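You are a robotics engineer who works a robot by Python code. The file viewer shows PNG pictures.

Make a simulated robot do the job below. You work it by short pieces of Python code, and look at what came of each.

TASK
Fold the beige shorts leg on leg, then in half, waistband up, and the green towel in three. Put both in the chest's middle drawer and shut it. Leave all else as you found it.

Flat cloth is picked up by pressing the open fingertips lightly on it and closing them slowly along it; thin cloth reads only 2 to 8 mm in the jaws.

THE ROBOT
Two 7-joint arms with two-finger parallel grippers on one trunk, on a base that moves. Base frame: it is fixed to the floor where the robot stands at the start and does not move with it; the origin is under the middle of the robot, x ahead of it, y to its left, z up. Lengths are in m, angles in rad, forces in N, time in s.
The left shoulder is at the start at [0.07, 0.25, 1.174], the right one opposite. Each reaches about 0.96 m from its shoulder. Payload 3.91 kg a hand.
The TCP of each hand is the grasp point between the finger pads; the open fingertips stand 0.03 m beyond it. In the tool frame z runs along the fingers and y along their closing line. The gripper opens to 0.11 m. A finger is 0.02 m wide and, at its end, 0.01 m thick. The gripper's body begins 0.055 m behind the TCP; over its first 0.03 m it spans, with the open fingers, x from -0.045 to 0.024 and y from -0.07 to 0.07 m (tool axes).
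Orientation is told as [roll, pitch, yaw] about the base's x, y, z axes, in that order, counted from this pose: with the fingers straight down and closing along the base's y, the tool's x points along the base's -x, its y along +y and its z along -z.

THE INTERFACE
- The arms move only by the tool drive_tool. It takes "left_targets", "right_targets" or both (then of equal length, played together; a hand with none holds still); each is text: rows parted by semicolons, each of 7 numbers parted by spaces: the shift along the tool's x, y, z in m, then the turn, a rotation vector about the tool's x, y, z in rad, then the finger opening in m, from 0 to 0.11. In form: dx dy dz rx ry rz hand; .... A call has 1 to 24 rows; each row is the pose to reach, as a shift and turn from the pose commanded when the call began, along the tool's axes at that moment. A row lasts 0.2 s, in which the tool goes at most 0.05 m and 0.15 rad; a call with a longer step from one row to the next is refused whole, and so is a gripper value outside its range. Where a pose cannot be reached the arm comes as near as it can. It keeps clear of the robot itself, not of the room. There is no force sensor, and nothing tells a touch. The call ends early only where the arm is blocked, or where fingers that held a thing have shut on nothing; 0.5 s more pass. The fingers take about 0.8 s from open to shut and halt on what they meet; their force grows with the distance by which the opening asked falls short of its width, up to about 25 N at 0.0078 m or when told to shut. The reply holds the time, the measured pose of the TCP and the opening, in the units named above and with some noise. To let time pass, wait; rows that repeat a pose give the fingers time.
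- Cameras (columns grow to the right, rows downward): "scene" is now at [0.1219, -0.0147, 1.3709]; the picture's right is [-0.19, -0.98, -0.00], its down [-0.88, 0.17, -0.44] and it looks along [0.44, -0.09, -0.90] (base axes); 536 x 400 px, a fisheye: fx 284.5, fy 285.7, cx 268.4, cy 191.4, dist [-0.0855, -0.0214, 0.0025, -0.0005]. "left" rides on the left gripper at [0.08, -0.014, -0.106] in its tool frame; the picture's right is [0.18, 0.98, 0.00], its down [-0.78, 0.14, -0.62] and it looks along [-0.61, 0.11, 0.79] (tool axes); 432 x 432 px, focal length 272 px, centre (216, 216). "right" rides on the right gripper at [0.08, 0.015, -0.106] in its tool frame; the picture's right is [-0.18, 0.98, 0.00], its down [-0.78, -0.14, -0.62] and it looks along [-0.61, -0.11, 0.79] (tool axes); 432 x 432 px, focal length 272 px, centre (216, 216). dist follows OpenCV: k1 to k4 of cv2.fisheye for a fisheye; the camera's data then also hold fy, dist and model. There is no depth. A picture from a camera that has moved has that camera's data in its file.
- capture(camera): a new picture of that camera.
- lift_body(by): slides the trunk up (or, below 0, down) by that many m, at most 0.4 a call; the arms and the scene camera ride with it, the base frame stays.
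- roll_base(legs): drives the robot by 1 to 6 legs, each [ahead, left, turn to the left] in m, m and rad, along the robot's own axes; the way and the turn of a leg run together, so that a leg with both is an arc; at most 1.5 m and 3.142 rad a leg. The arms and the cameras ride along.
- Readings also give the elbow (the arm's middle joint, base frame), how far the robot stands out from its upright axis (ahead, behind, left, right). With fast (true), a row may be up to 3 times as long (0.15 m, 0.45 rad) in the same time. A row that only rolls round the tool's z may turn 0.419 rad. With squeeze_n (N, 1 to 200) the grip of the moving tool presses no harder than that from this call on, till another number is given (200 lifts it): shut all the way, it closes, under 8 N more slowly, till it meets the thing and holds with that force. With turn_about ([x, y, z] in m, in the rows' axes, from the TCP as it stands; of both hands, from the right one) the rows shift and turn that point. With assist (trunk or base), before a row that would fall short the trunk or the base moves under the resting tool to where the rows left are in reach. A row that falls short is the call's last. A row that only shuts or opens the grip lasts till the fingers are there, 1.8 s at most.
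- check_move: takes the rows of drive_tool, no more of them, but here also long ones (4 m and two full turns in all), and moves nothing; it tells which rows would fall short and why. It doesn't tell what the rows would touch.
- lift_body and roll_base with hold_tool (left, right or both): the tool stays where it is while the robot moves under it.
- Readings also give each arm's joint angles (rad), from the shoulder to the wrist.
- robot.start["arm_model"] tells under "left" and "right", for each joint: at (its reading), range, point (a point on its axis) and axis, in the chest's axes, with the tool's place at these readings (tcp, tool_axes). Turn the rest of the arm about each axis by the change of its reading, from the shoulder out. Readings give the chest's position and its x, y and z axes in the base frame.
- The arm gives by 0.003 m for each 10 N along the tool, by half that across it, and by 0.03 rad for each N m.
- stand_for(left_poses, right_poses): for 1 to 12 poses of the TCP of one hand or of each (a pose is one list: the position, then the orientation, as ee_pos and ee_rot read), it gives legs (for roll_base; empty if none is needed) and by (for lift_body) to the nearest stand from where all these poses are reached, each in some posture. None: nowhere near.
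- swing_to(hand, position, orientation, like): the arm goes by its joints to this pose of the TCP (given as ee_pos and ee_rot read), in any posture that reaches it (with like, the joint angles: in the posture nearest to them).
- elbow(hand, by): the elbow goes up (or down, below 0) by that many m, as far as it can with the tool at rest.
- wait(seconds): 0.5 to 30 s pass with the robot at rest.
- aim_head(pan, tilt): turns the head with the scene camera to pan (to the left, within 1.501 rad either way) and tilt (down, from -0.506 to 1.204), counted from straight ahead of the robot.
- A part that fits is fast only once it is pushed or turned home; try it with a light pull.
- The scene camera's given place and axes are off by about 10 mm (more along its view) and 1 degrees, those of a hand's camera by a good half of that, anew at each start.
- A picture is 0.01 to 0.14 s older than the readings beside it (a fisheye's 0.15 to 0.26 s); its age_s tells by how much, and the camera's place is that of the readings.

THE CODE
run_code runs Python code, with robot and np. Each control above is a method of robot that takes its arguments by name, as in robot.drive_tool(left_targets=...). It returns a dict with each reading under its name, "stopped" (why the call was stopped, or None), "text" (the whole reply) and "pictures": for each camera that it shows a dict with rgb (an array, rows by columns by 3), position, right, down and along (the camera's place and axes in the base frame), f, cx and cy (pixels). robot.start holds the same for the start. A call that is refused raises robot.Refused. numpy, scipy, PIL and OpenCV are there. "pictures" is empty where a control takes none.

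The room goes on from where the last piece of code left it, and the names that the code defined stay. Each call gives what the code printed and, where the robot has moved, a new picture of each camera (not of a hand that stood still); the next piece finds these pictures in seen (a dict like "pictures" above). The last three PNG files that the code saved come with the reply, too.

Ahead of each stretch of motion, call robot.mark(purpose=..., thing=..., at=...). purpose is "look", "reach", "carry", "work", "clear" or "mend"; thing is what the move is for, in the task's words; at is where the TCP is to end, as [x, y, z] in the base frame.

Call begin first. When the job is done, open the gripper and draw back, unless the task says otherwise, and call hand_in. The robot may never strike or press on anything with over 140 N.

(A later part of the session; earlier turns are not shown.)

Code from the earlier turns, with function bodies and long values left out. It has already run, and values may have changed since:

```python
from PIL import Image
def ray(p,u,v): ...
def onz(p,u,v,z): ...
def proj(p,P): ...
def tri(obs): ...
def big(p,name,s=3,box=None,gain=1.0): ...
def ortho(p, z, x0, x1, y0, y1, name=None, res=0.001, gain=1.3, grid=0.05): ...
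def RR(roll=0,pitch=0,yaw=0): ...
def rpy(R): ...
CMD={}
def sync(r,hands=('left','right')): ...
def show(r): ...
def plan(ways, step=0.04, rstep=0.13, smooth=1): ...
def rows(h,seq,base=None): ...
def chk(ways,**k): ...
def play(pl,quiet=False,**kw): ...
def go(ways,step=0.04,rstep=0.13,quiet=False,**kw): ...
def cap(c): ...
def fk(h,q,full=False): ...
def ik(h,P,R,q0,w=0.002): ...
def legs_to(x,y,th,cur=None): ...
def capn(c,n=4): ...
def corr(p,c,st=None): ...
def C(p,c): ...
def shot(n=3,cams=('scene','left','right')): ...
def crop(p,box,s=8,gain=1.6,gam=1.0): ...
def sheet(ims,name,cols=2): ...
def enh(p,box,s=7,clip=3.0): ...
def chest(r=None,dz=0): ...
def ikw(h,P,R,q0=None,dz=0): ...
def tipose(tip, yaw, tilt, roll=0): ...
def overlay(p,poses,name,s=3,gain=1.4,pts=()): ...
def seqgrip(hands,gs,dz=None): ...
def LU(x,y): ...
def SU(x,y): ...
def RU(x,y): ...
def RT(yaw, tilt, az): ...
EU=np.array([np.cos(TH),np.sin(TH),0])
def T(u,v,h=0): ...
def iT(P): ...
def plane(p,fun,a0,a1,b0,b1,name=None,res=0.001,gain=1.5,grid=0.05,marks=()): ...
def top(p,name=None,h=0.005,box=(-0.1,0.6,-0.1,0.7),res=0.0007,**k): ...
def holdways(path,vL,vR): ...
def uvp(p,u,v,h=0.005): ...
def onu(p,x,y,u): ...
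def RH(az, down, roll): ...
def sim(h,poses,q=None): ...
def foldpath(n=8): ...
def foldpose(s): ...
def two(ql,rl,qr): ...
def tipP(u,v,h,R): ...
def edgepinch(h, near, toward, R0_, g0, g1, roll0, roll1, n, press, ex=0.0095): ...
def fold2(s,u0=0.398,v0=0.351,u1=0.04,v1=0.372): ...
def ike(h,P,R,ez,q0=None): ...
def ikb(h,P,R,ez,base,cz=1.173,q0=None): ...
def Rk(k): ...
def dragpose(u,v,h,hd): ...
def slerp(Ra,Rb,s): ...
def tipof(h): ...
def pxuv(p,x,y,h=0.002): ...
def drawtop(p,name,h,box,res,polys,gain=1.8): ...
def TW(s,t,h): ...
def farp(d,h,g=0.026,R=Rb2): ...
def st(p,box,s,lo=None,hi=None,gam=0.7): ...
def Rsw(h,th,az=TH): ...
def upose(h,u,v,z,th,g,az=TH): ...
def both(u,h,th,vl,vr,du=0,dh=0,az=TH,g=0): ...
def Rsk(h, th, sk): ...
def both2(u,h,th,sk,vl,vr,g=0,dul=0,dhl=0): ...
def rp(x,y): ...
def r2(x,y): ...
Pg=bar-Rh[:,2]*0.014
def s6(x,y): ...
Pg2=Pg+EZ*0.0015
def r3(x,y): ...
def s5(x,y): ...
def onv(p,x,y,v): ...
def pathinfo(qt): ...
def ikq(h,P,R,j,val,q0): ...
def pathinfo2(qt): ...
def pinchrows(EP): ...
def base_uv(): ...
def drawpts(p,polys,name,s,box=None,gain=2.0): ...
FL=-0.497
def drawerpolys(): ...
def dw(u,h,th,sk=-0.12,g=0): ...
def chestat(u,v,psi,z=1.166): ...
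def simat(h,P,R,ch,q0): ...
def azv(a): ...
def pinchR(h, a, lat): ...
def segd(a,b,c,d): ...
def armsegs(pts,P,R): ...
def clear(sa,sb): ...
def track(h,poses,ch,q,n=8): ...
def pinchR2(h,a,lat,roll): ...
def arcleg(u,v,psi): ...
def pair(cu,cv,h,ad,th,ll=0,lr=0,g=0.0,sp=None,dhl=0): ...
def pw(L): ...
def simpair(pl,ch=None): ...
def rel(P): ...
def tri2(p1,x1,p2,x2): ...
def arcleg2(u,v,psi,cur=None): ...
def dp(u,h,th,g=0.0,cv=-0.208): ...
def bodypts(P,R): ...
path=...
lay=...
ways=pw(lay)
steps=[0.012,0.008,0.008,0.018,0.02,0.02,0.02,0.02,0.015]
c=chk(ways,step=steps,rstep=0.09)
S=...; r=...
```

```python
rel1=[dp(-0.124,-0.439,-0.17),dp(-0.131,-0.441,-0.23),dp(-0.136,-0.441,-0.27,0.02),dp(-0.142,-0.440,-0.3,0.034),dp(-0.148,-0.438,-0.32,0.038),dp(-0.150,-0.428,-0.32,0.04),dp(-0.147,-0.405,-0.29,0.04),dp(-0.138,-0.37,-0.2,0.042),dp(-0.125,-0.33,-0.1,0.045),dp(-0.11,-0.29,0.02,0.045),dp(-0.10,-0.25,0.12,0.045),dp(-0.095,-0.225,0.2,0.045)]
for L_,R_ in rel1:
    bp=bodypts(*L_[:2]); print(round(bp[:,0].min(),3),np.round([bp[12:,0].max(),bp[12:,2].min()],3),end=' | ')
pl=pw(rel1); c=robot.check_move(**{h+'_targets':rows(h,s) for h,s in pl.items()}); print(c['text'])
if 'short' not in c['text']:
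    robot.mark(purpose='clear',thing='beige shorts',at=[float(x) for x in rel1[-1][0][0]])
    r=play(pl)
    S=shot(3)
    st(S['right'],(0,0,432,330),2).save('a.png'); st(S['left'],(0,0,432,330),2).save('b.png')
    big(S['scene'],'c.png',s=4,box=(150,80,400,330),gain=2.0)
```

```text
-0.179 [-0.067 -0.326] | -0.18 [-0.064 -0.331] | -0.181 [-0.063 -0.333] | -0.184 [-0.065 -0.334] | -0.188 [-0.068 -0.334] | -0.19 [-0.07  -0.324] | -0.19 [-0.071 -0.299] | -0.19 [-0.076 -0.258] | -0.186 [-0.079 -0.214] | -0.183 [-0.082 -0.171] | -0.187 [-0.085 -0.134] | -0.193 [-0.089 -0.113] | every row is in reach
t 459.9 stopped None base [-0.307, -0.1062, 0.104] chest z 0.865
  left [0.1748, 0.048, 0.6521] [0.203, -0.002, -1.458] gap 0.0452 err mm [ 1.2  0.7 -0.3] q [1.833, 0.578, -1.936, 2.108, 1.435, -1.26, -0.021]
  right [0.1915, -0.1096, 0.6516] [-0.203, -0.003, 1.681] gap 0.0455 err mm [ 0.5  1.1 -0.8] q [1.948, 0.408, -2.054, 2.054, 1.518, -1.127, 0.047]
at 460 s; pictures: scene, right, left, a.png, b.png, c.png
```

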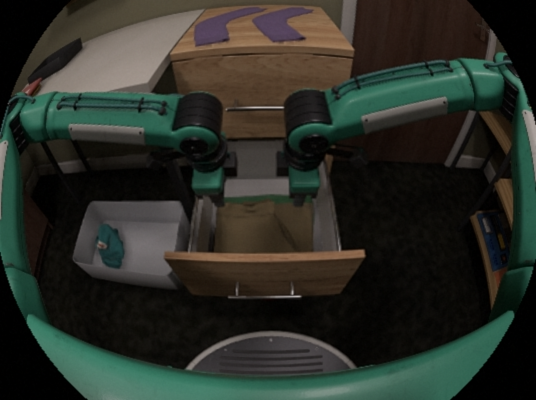

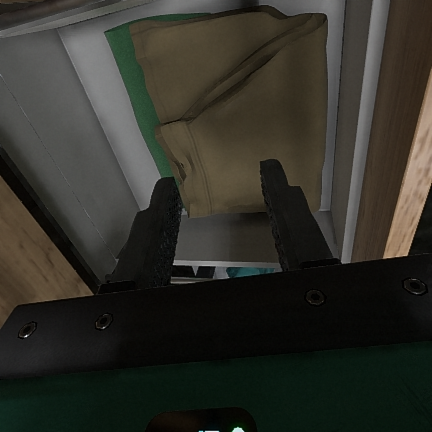

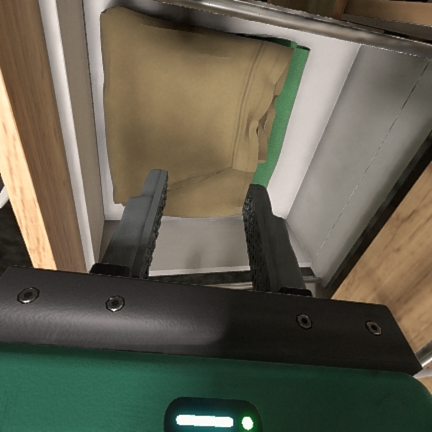

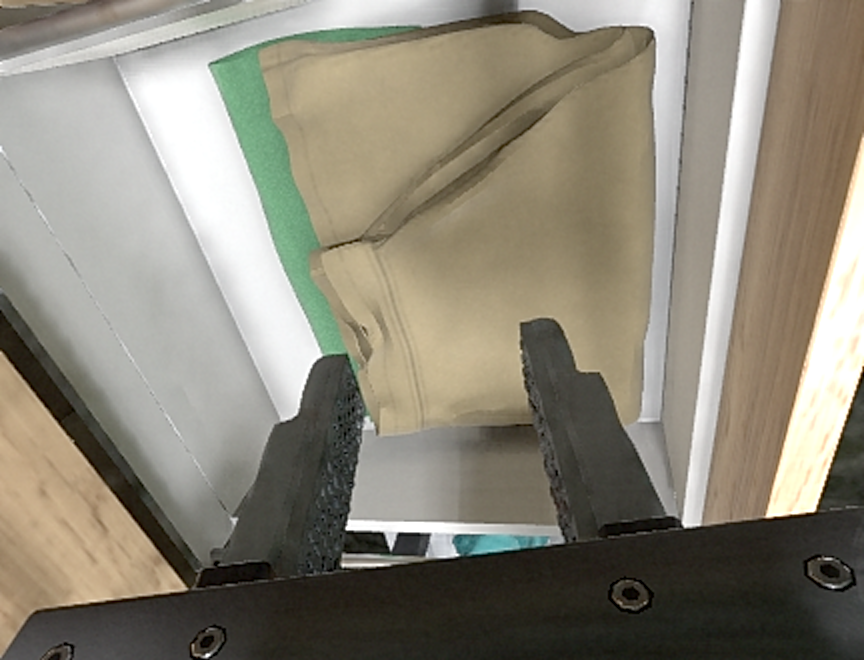

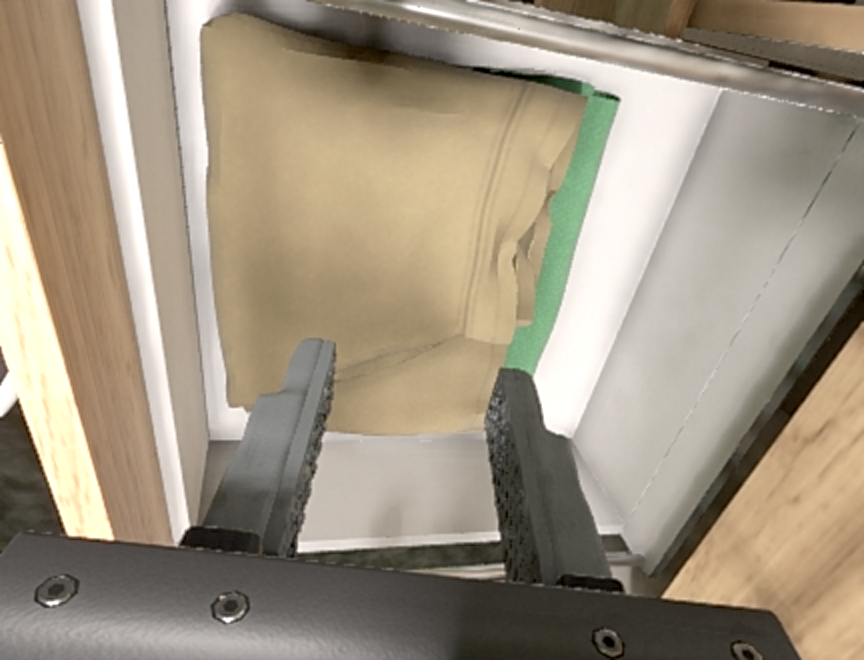

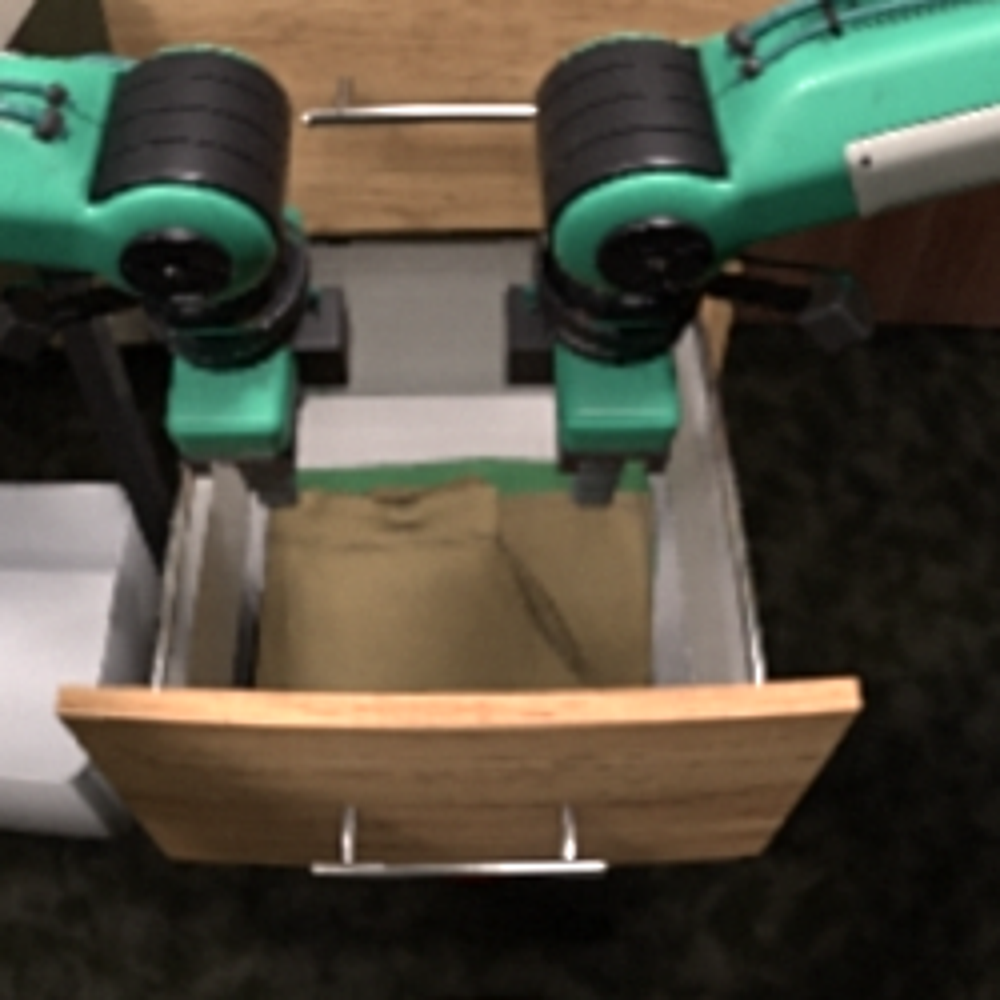

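```python
pol=[([(-0.196,-0.05),(0.17,-0.05),(0.17,-0.38),(-0.196,-0.38),(-0.196,-0.05)],(255,0,0))]
drawtop(S['left'],'a.png',-0.482,(-0.25,0.2,-0.43,0.0),0.0005,pol,gain=1.3)
drawtop(S['right'],'b.png',-0.482,(-0.25,0.2,-0.43,0.0),0.0005,pol,gain=2.4)
for nm,x1,x2 in [('waist R corner',(258,171),(155,127)),('waistseam R',(233,168),(184,121))]:
    P,e=tri2(S['left'],x1,S['right'],x2); print(nm,np.round(iT(P),3),round(e,3))
print(np.round(iT(Pg),4),np.round(iT(Pg2),4))
```

```text
waist R corner [ 0.054 -0.244 -0.458] 0.004
waistseam R [ 0.012 -0.245 -0.465] 0.002
[ 0.0772 -0.213  -0.3983] [ 0.0772 -0.213  -0.3968]
at 460 s; pictures: a.png, b.png
```

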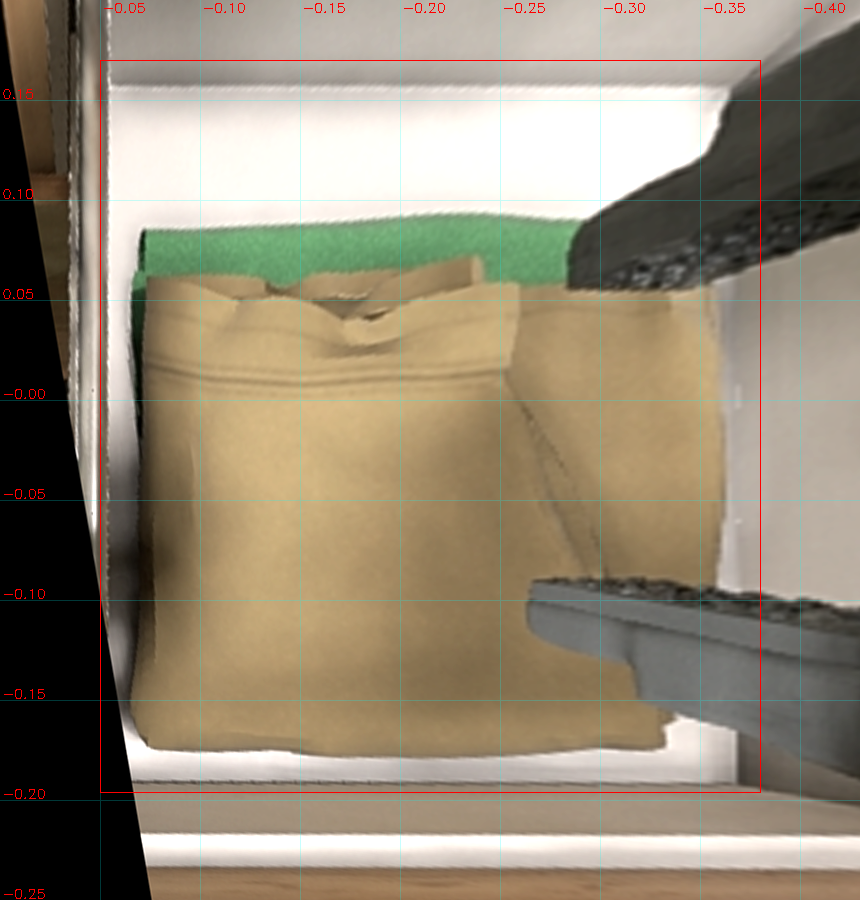

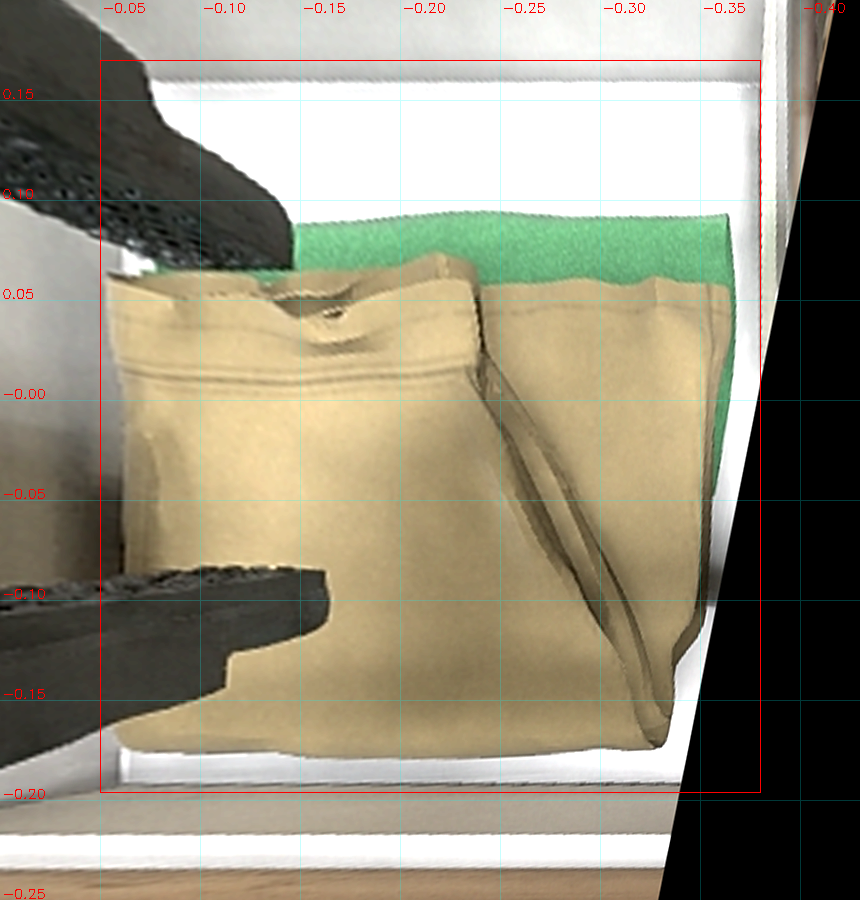

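```python
bar=T(-0.264,-0.213,-0.4032); Rh2=Rsw('right',0.85); Pk=bar-Rh2[:,2]*0.014
robot.mark(purpose='reach',thing="the chest's middle drawer",at=[float(x) for x in Pk])
l1,_=arcleg2(-0.745,-0.155,0.0); print(l1)
r=robot.roll_base(legs=[l1]); sync(r); show(r)
print(np.round(iT(tipof('left')),3),np.round(iT(tipof('right')),3))
Rm=Rsw('right',0.55)
ways={'right':[(tipP(-0.285,-0.213,-0.285,Rm),Rm,0.038),(Pk-Rh2[:,2]*0.055,Rh2,0.032)]}
pl=plan(ways,0.035,0.11)
for P,R,g in pl['right']:
    bp=bodypts(P,R); tip=iT(P+R[:,2]*0.03+R[:,1]*np.sign(R[:,1]@EU)*(g/2+0.01))
    print(np.round(tip[[0,2]],3),np.round(bp[np.argmax(bp[:12,0])][[0,2]],3),end=' | ')
c=chk({'right':ways['right']+[(Pk,Rh2,0.032),(Pk+EU*0.356,Rh2,0.032)]})
sim('right',[(P,R) for P,R,g in ways['right']]+[(Pk,Rh2),(Pk+EU*0.18,Rh2),(Pk+EU*0.356,Rh2)])
```

```text
[-0.14975697081026457, 0.07286219412598996, 0.006000000000000005]
t 461.7 stopped None base [-0.47, -0.0484, 0.113] chest z 0.8652
  left [0.0176, 0.1072, 0.6528] [0.202, -0.001, -1.45] gap 0.0452 err mm [0. 0. 0.] q [1.833, 0.576, -1.934, 2.11, 1.435, -1.26, -0.017]
  right [0.0351, -0.0502, 0.6517] [-0.203, -0.003, 1.686] gap 0.0455 err mm [0. 0. 0.] q [1.948, 0.408, -2.054, 2.056, 1.517, -1.127, 0.049]
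[-0.243 -0.052 -0.225] [-0.243 -0.21  -0.226]
[-0.226 -0.235] [-0.216 -0.142] | [-0.242 -0.251] [-0.241 -0.157] | [-0.258 -0.267] [-0.266 -0.173] | [-0.265 -0.296] [-0.282 -0.203] | [-0.27  -0.327] [-0.296 -0.235] | [-0.276 -0.358] [-0.311 -0.269] | 16 rows: every row is in reach
right [ 1.76  0.35 -2.13  2.29  0.85 -1.33  0.57] 0.0 elbow [-0.3  -0.52  0.08] wrist [-0.4  -0.21 -0.1 ]
right [ 1.5   0.2  -2.36  2.21  0.32 -1.61  0.83] 0.0 elbow [-0.28 -0.47 -0.03] wrist [-0.46 -0.21 -0.23]
right [ 1.47  0.2  -2.38  2.06  0.29 -1.47  0.81] 0.0 elbow [-0.29 -0.47 -0.04] wrist [-0.42 -0.21 -0.27]
right [ 1.54  0.21 -2.35  1.63  0.41 -1.03  0.6 ] 0.0 elbow [-0.28 -0.47 -0.01] wrist [-0.24 -0.21 -0.27]
right [ 1.45  0.05 -2.32  0.94  0.74 -0.6   0.19] 0.0 elbow [-0.28 -0.41 -0.04] wrist [-0.06 -0.21 -0.27]
at 462 s; pictures: scene, right, left
```

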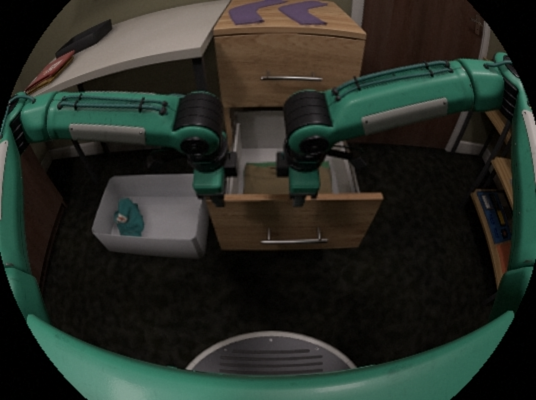

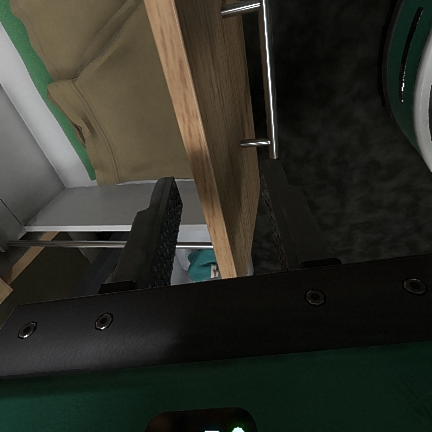

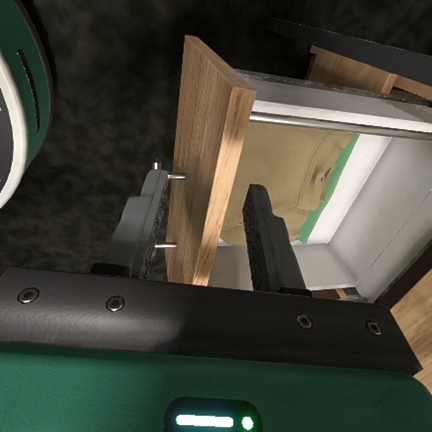

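```python
r=go(ways,step=0.035,rstep=0.11)
S=shot(3,('scene','right'))
drawpts(S['right'],[([T(-0.264,-0.13,-0.4032),T(-0.264,-0.296,-0.4032)],(255,0,255))],'a.png',2)
drawpts(S['scene'],[([T(-0.264,-0.13,-0.4032),T(-0.264,-0.296,-0.4032)],(255,0,255))],'b.png',4,box=(190,140,400,300))
```

```text
t 464.0 stopped None base [-0.4701, -0.0484, 0.113] chest z 0.8649
  left [0.0179, 0.1073, 0.6525] [0.202, -0.001, -1.45] gap 0.0452 err mm [ 0.3  0.1 -0.3] q [1.831, 0.576, -1.932, 2.108, 1.435, -1.262, -0.019]
  right [-0.0301, -0.0608, 0.4901] [-0.846, 0.0, 1.677] gap 0.0313 err mm [ 0.6 -0.5 -0.2] q [1.463, 0.227, -2.318, 2.215, 0.305, -1.632, 0.789]
at 464 s; pictures: scene, right, a.png, b.png
```

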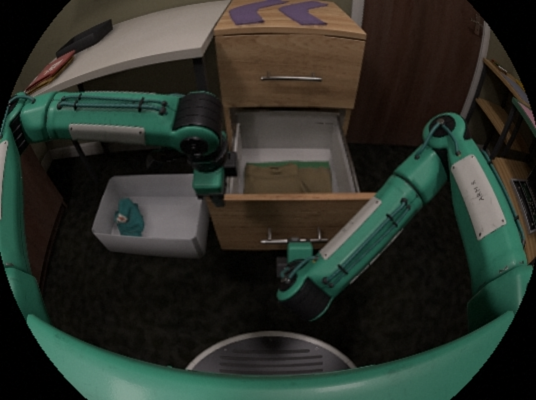

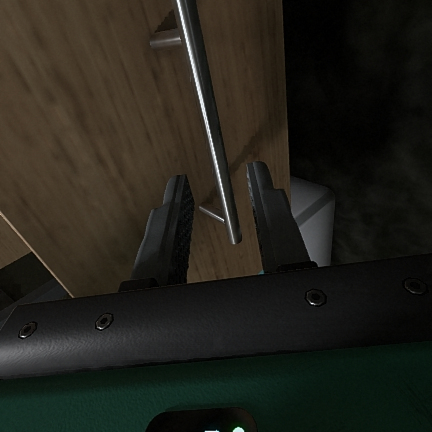

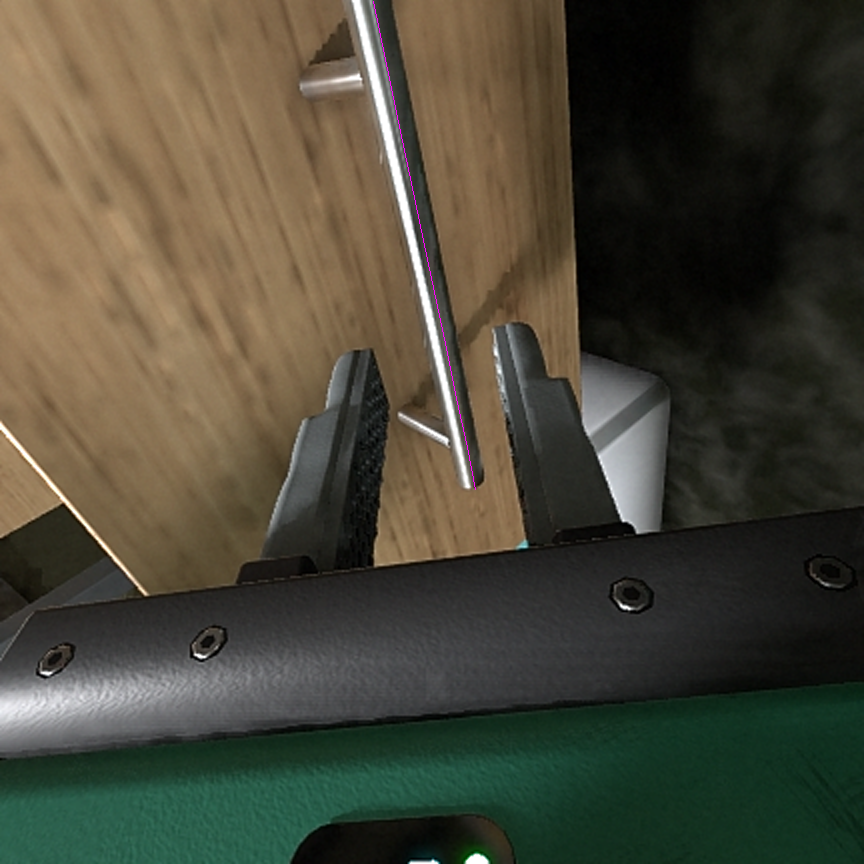

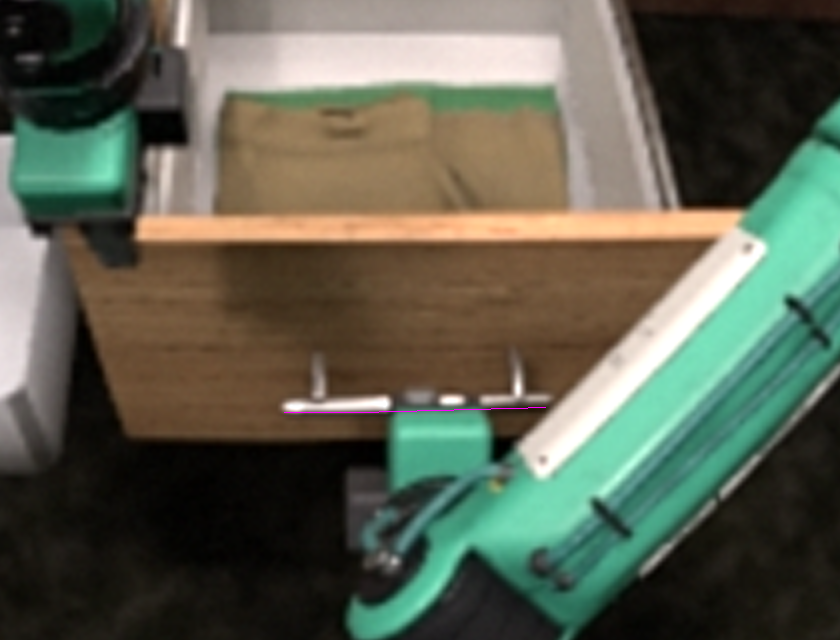

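```python
yv=Rh2[:,1]*np.sign(Rh2[:,1]@EU); Pk=Pk+yv*0.001
r=play({'right':[(Pk-Rh2[:,2]*0.025,Rh2,0.032),(Pk-Rh2[:,2]*0.006,Rh2,0.03),(Pk,Rh2,0.026),(Pk,Rh2,0.0)]})
assert r['right_finger_gap']>0.006
robot.mark(purpose='work',thing="the chest's middle drawer",at=[float(x) for x in Pk+EU*0.354])
ds=np.cumsum([0.006,0.014,0.022,0.028,0.03,0.03,0.03,0.03,0.03,0.03,0.028,0.024,0.019,0.014,0.009,0.006,0.004]); print(ds[-1])
r=play({'right':[(Pk+EU*d,Rh2,0.0) for d in ds]})
print('err uvh',np.round(iT(r['right_ee_pos'])-iT(CMD['right'][0]),4))
S=shot(3)
big(S['scene'],'a.png',s=4,box=(190,0,400,220),gain=2.0); st(S['right'],(0,0,432,330),2).save('b.png'); st(S['left'],(0,0,432,330),2).save('c.png')
```

```text
t 465.5 stopped None base [-0.4701, -0.0484, 0.113] chest z 0.8651
  left [0.0179, 0.1072, 0.6524] [0.202, -0.001, -1.45] gap 0.0452 err mm [ 0.3  0.  -0.4] q [1.831, 0.576, -1.932, 2.108, 1.435, -1.262, -0.019]
  right [0.0115, -0.0561, 0.4546] [-0.852, 0.005, 1.679] gap 0.0119 err mm [ 0.5 -0.4 -0.2] q [1.335, 0.323, -2.224, 2.068, 0.201, -1.534, 0.62]
0.3540000000000001
t 469.2 stopped None base [-0.47, -0.0484, 0.113] chest z 0.8644
  left [0.018, 0.1074, 0.6525] [0.202, -0.001, -1.45] gap 0.0452 err mm [ 0.4  0.2 -0.3] q [1.833, 0.578, -1.932, 2.112, 1.435, -1.264, -0.017]
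  right [0.3639, -0.0163, 0.4529] [-0.85, -0.002, 1.688] gap 0.0119 err mm [ 1.1  0.5 -1.9] q [1.395, 0.115, -2.147, 0.965, 0.649, -0.667, 0.086]
err uvh [ 0.0011  0.0004 -0.0019]
at 469 s; pictures: scene, right, a.png, b.png, c.png
```

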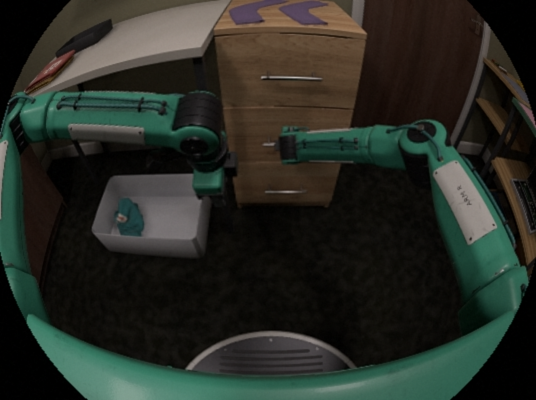

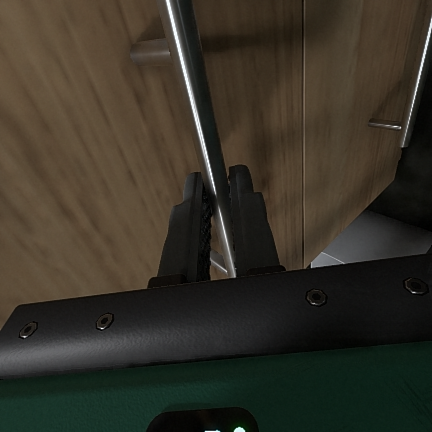

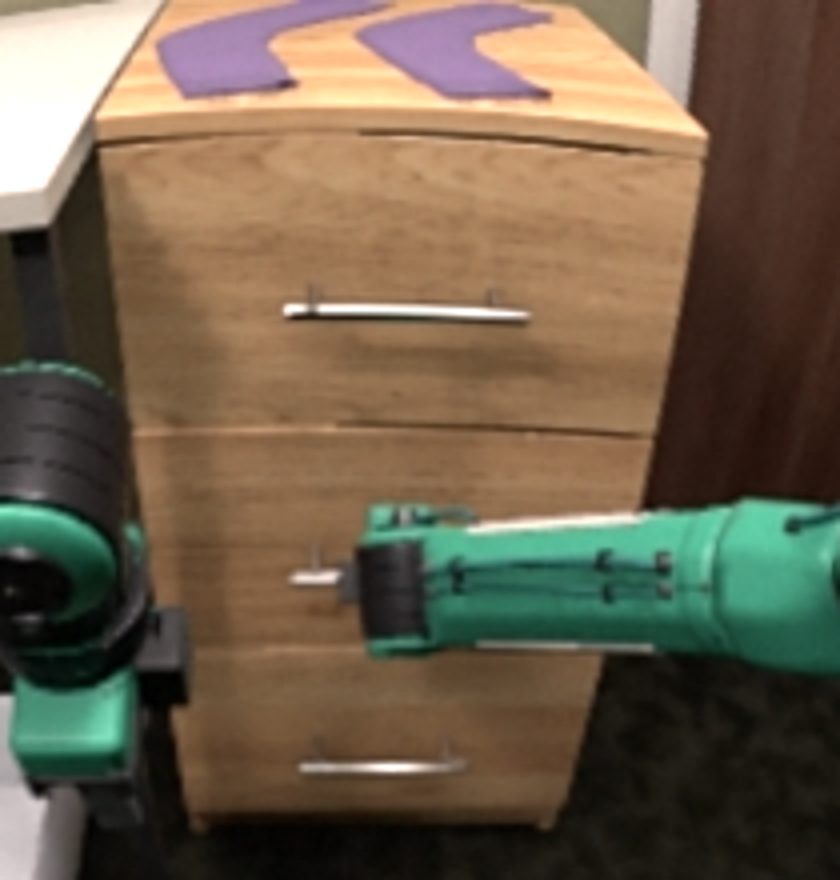

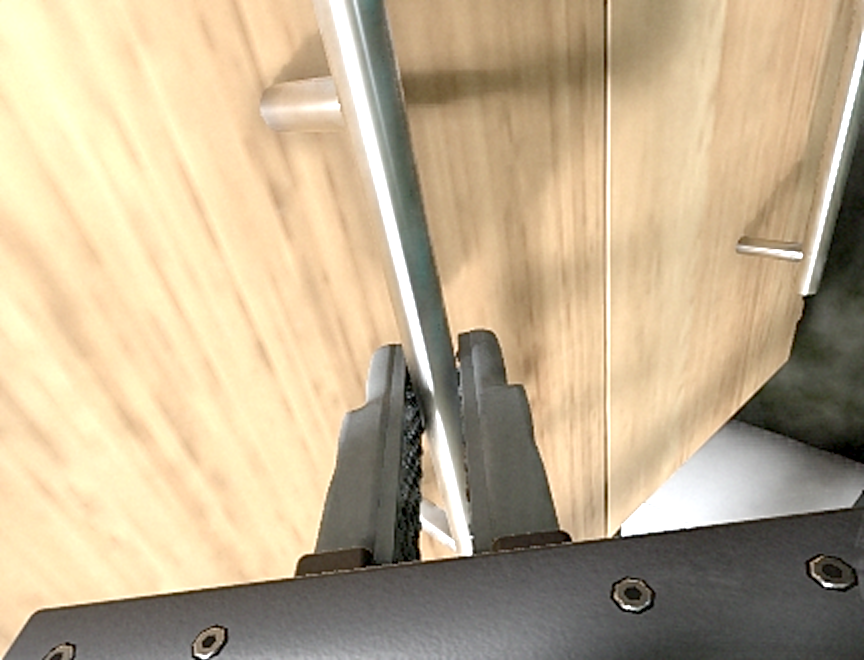

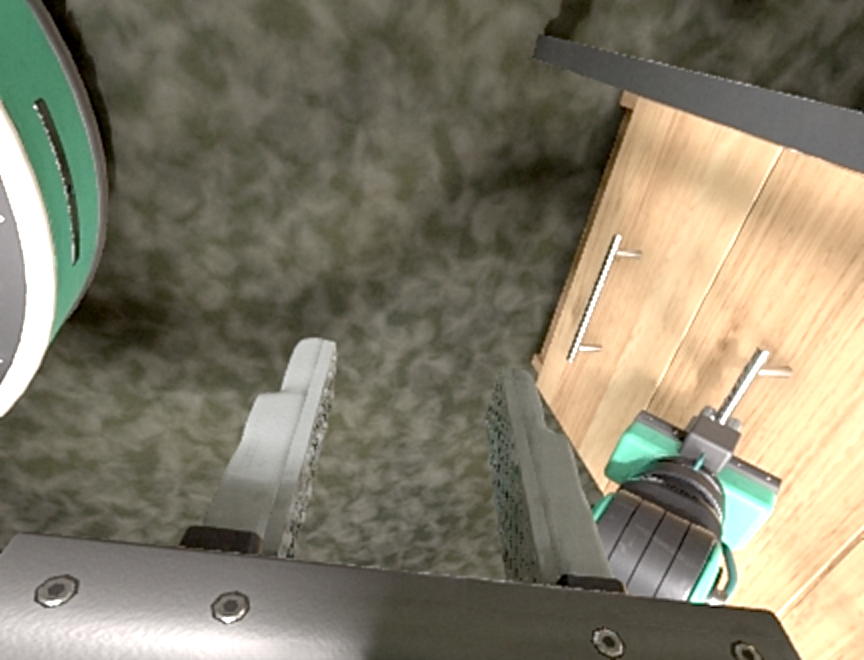

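```python
Pe=CMD['right'][0].copy()
r=play({'right':[(Pe+EU*0.003,Rh2,0.0)]}); print('err uvh',np.round(iT(r['right_ee_pos'])-iT(CMD['right'][0]),4),np.round(iT(r['right_ee_pos']),4))
Pn=Pe+EU*float(np.clip((np.array(r['right_ee_pos'])-Pe)@EU-0.001,0,0.003))
Rb=Rsw('right',0.6); Pend=tipP(-0.17,-0.27,-0.28,Rb)
robot.mark(purpose='clear',thing="the chest's middle drawer",at=[float(x) for x in Pend])
first=[(Pn,Rh2,0.028),(Pn-Rh2[:,2]*0.012,Rh2,0.03),(Pn-Rh2[:,2]*0.04,Rh2,0.032)]
keep=list(CMD['right']); CMD['right']=list(first[-1])
rest=plan({'right':[(Pend,Rb,0.08)]},0.04,0.12)['right']; CMD['right']=keep
pl={'right':first+rest}
c=robot.check_move(right_targets=rows('right',pl['right'])); print(c['text'])
if 'short' not in c['text']:
    r=play(pl)
    S=shot(3)
    big(S['scene'],'a.png',s=2,gain=1.8); big(S['scene'],'b.png',s=5,box=(200,0,380,220),gain=2.0); st(S['right'],(0,0,432,330),2).save('c.png')
```

```text
t 469.7 stopped None base [-0.4702, -0.0484, 0.113] chest z 0.8644
  left [0.0176, 0.1073, 0.6527] [0.202, -0.001, -1.45] gap 0.0452 err mm [ 0.   0.1 -0.1] q [1.833, 0.578, -1.932, 2.112, 1.435, -1.264, -0.017]
  right [0.3648, -0.0164, 0.4528] [-0.848, 0.0, 1.688] gap 0.0119 err mm [-1.   0.1 -2. ] q [1.393, 0.112, -2.147, 0.955, 0.66, -0.663, 0.075]
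err uvh [-0.001   0.0002 -0.002 ] [ 0.0821 -0.2128 -0.3952]
every row is in reach
t 472.4 stopped None base [-0.4701, -0.0484, 0.113] chest z 0.867
  left [0.018, 0.1071, 0.6523] [0.202, -0.001, -1.45] gap 0.0452 err mm [ 0.4 -0.1 -0.5] q [1.827, 0.576, -1.936, 2.108, 1.431, -1.26, -0.017]
  right [0.1043, -0.103, 0.5928] [-0.601, 0.002, 1.683] gap 0.0798 err mm [ 0.7 -0.2  0. ] q [1.763, 0.546, -2.131, 2.098, 0.813, -1.161, 0.253]
at 472 s; pictures: scene, right, a.png, b.png, c.png
```

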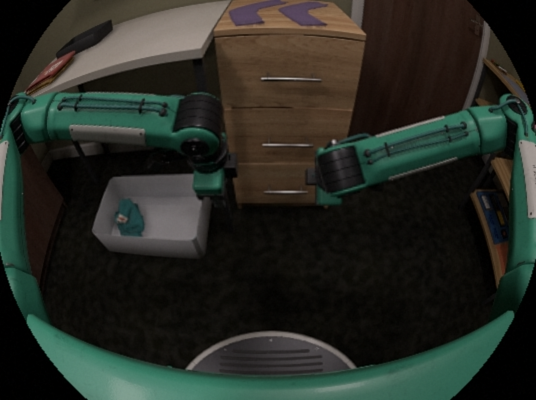

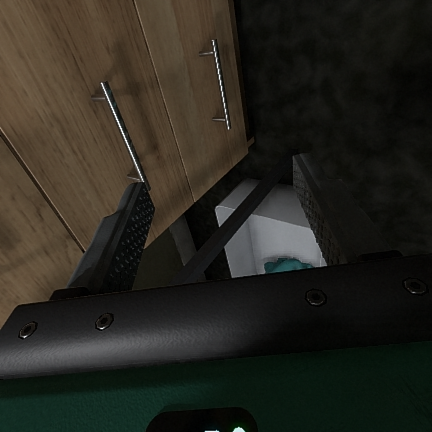

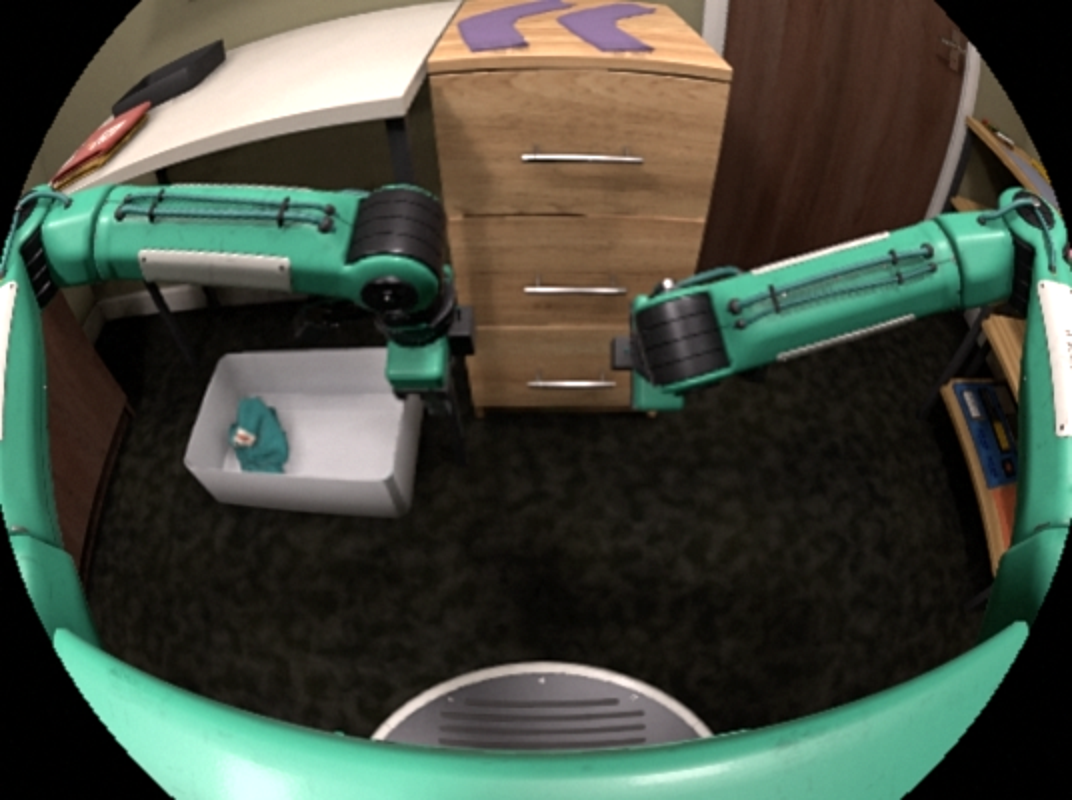

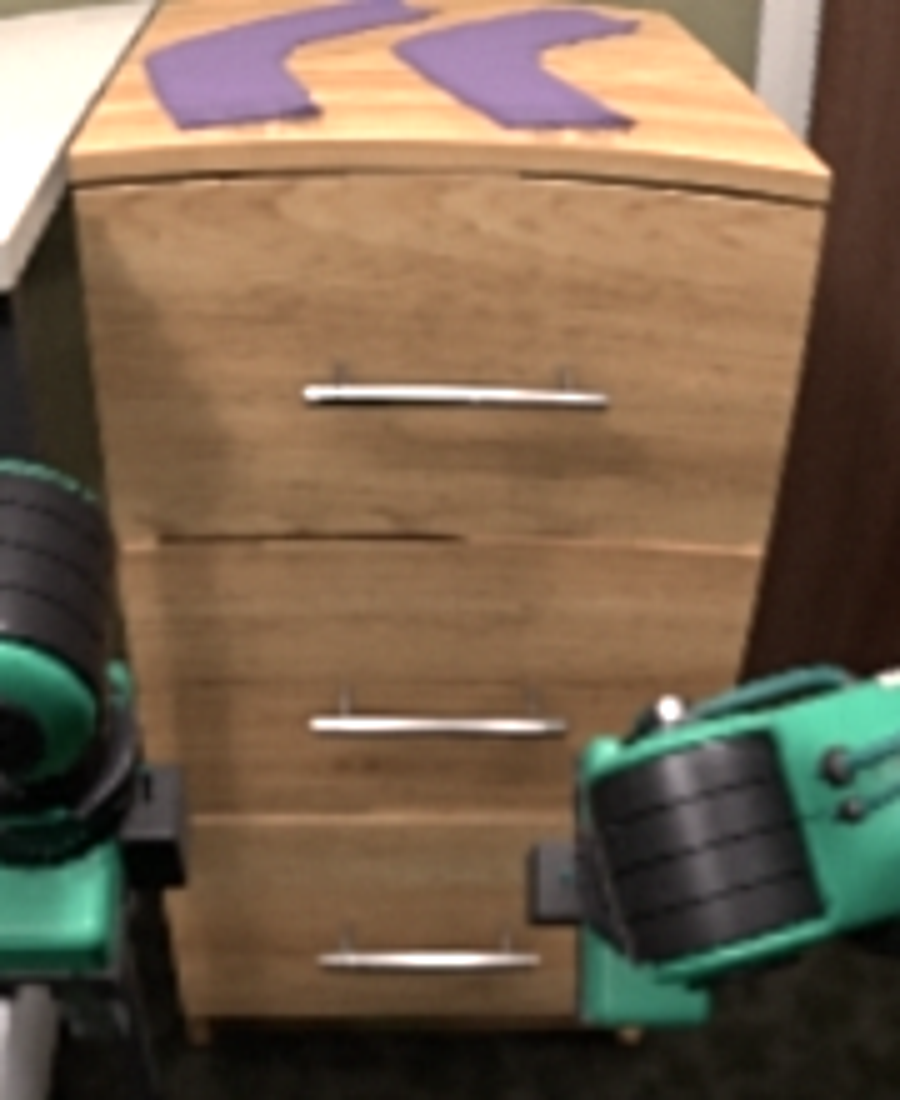

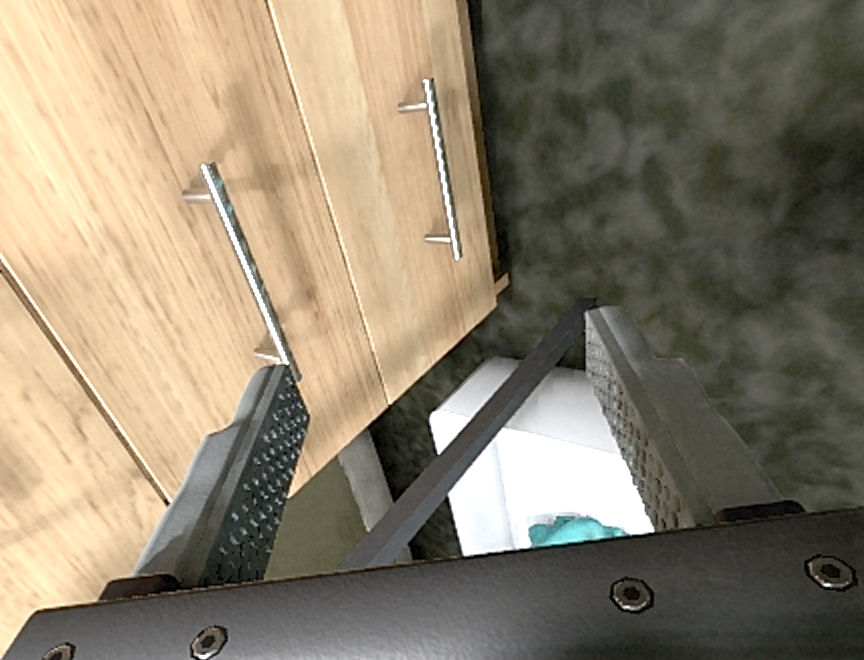

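```python
p0=robot.start['pictures']['scene']
try: p0c=C(p0,'scene')
except Exception as e: print(e); p0c=p0
drawtop(p0c,'a.png',0.003,(-0.05,0.62,-0.47,0.92),0.0014,[],gain=1.5)
drawtop(S['scene'],'b.png',0.003,(-0.05,0.62,-0.47,0.92),0.0014,[],gain=1.5)
a,b=Image.open('a.png'),Image.open('b.png'); im=Image.new('RGB',(a.width,a.height*2)); im.paste(a,(0,0)); im.paste(b,(0,a.height)); im.save('c.png')
big(p0c,'a.png',s=2,gain=1.6)
```

```text
at 472 s; pictures: b.png, c.png, a.png
```

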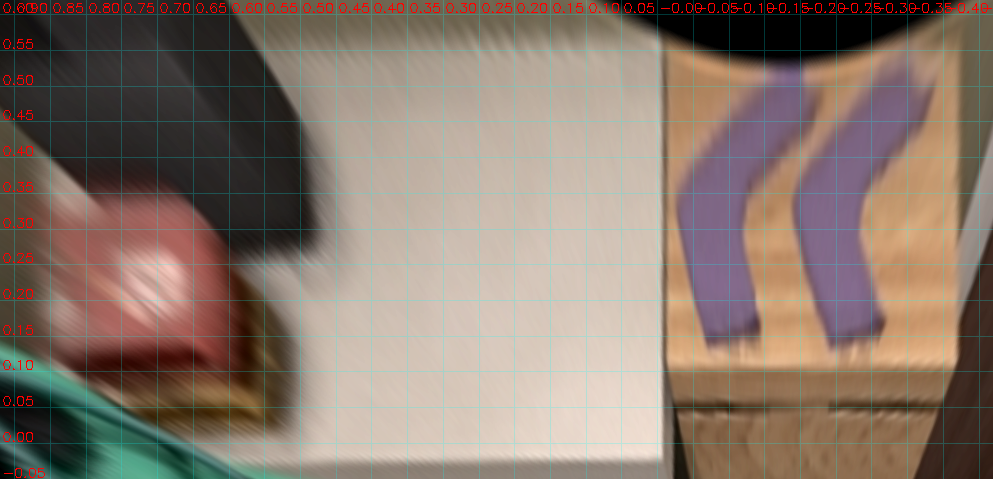

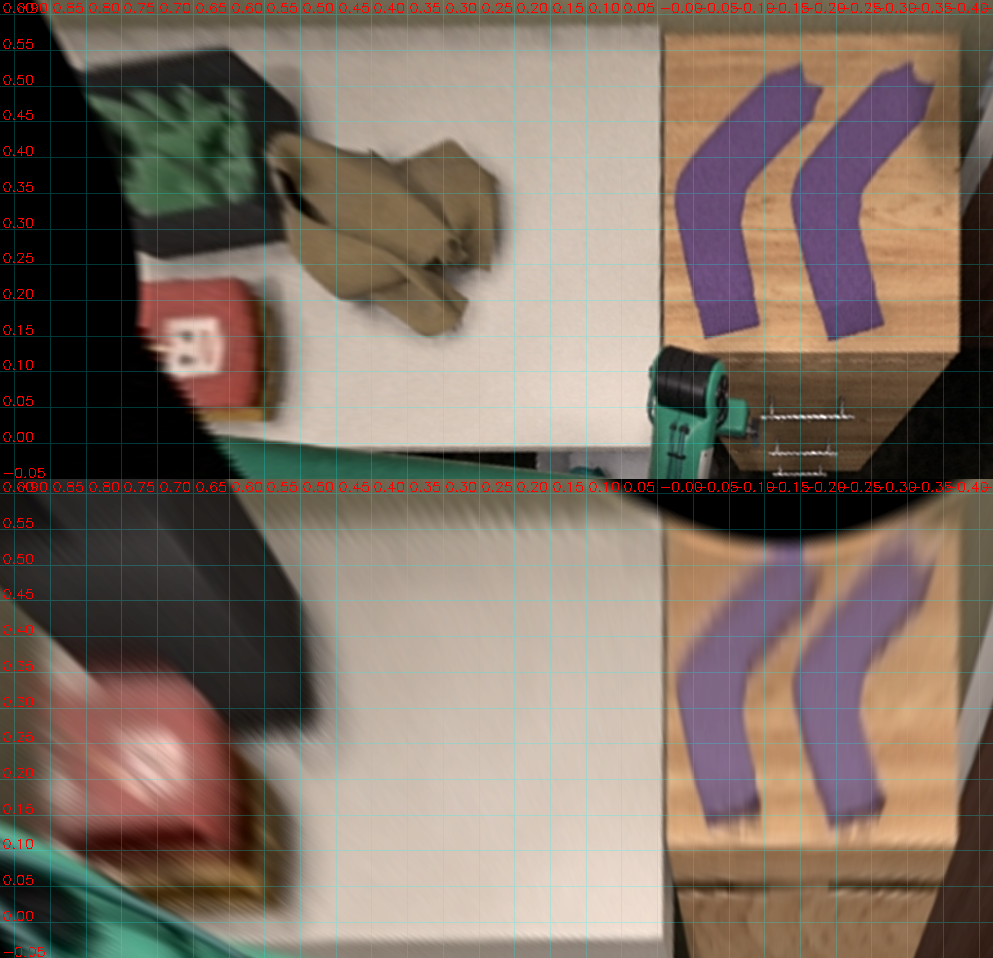

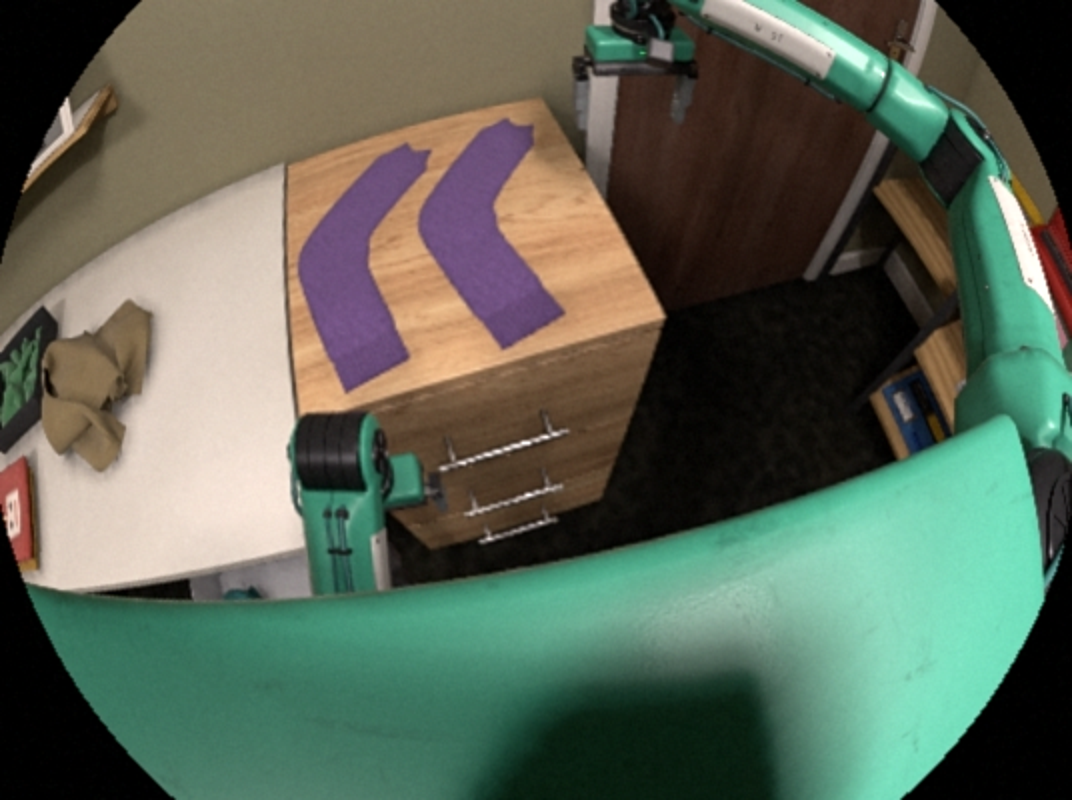

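Request:
hand_in()

```text
Handed in.
```

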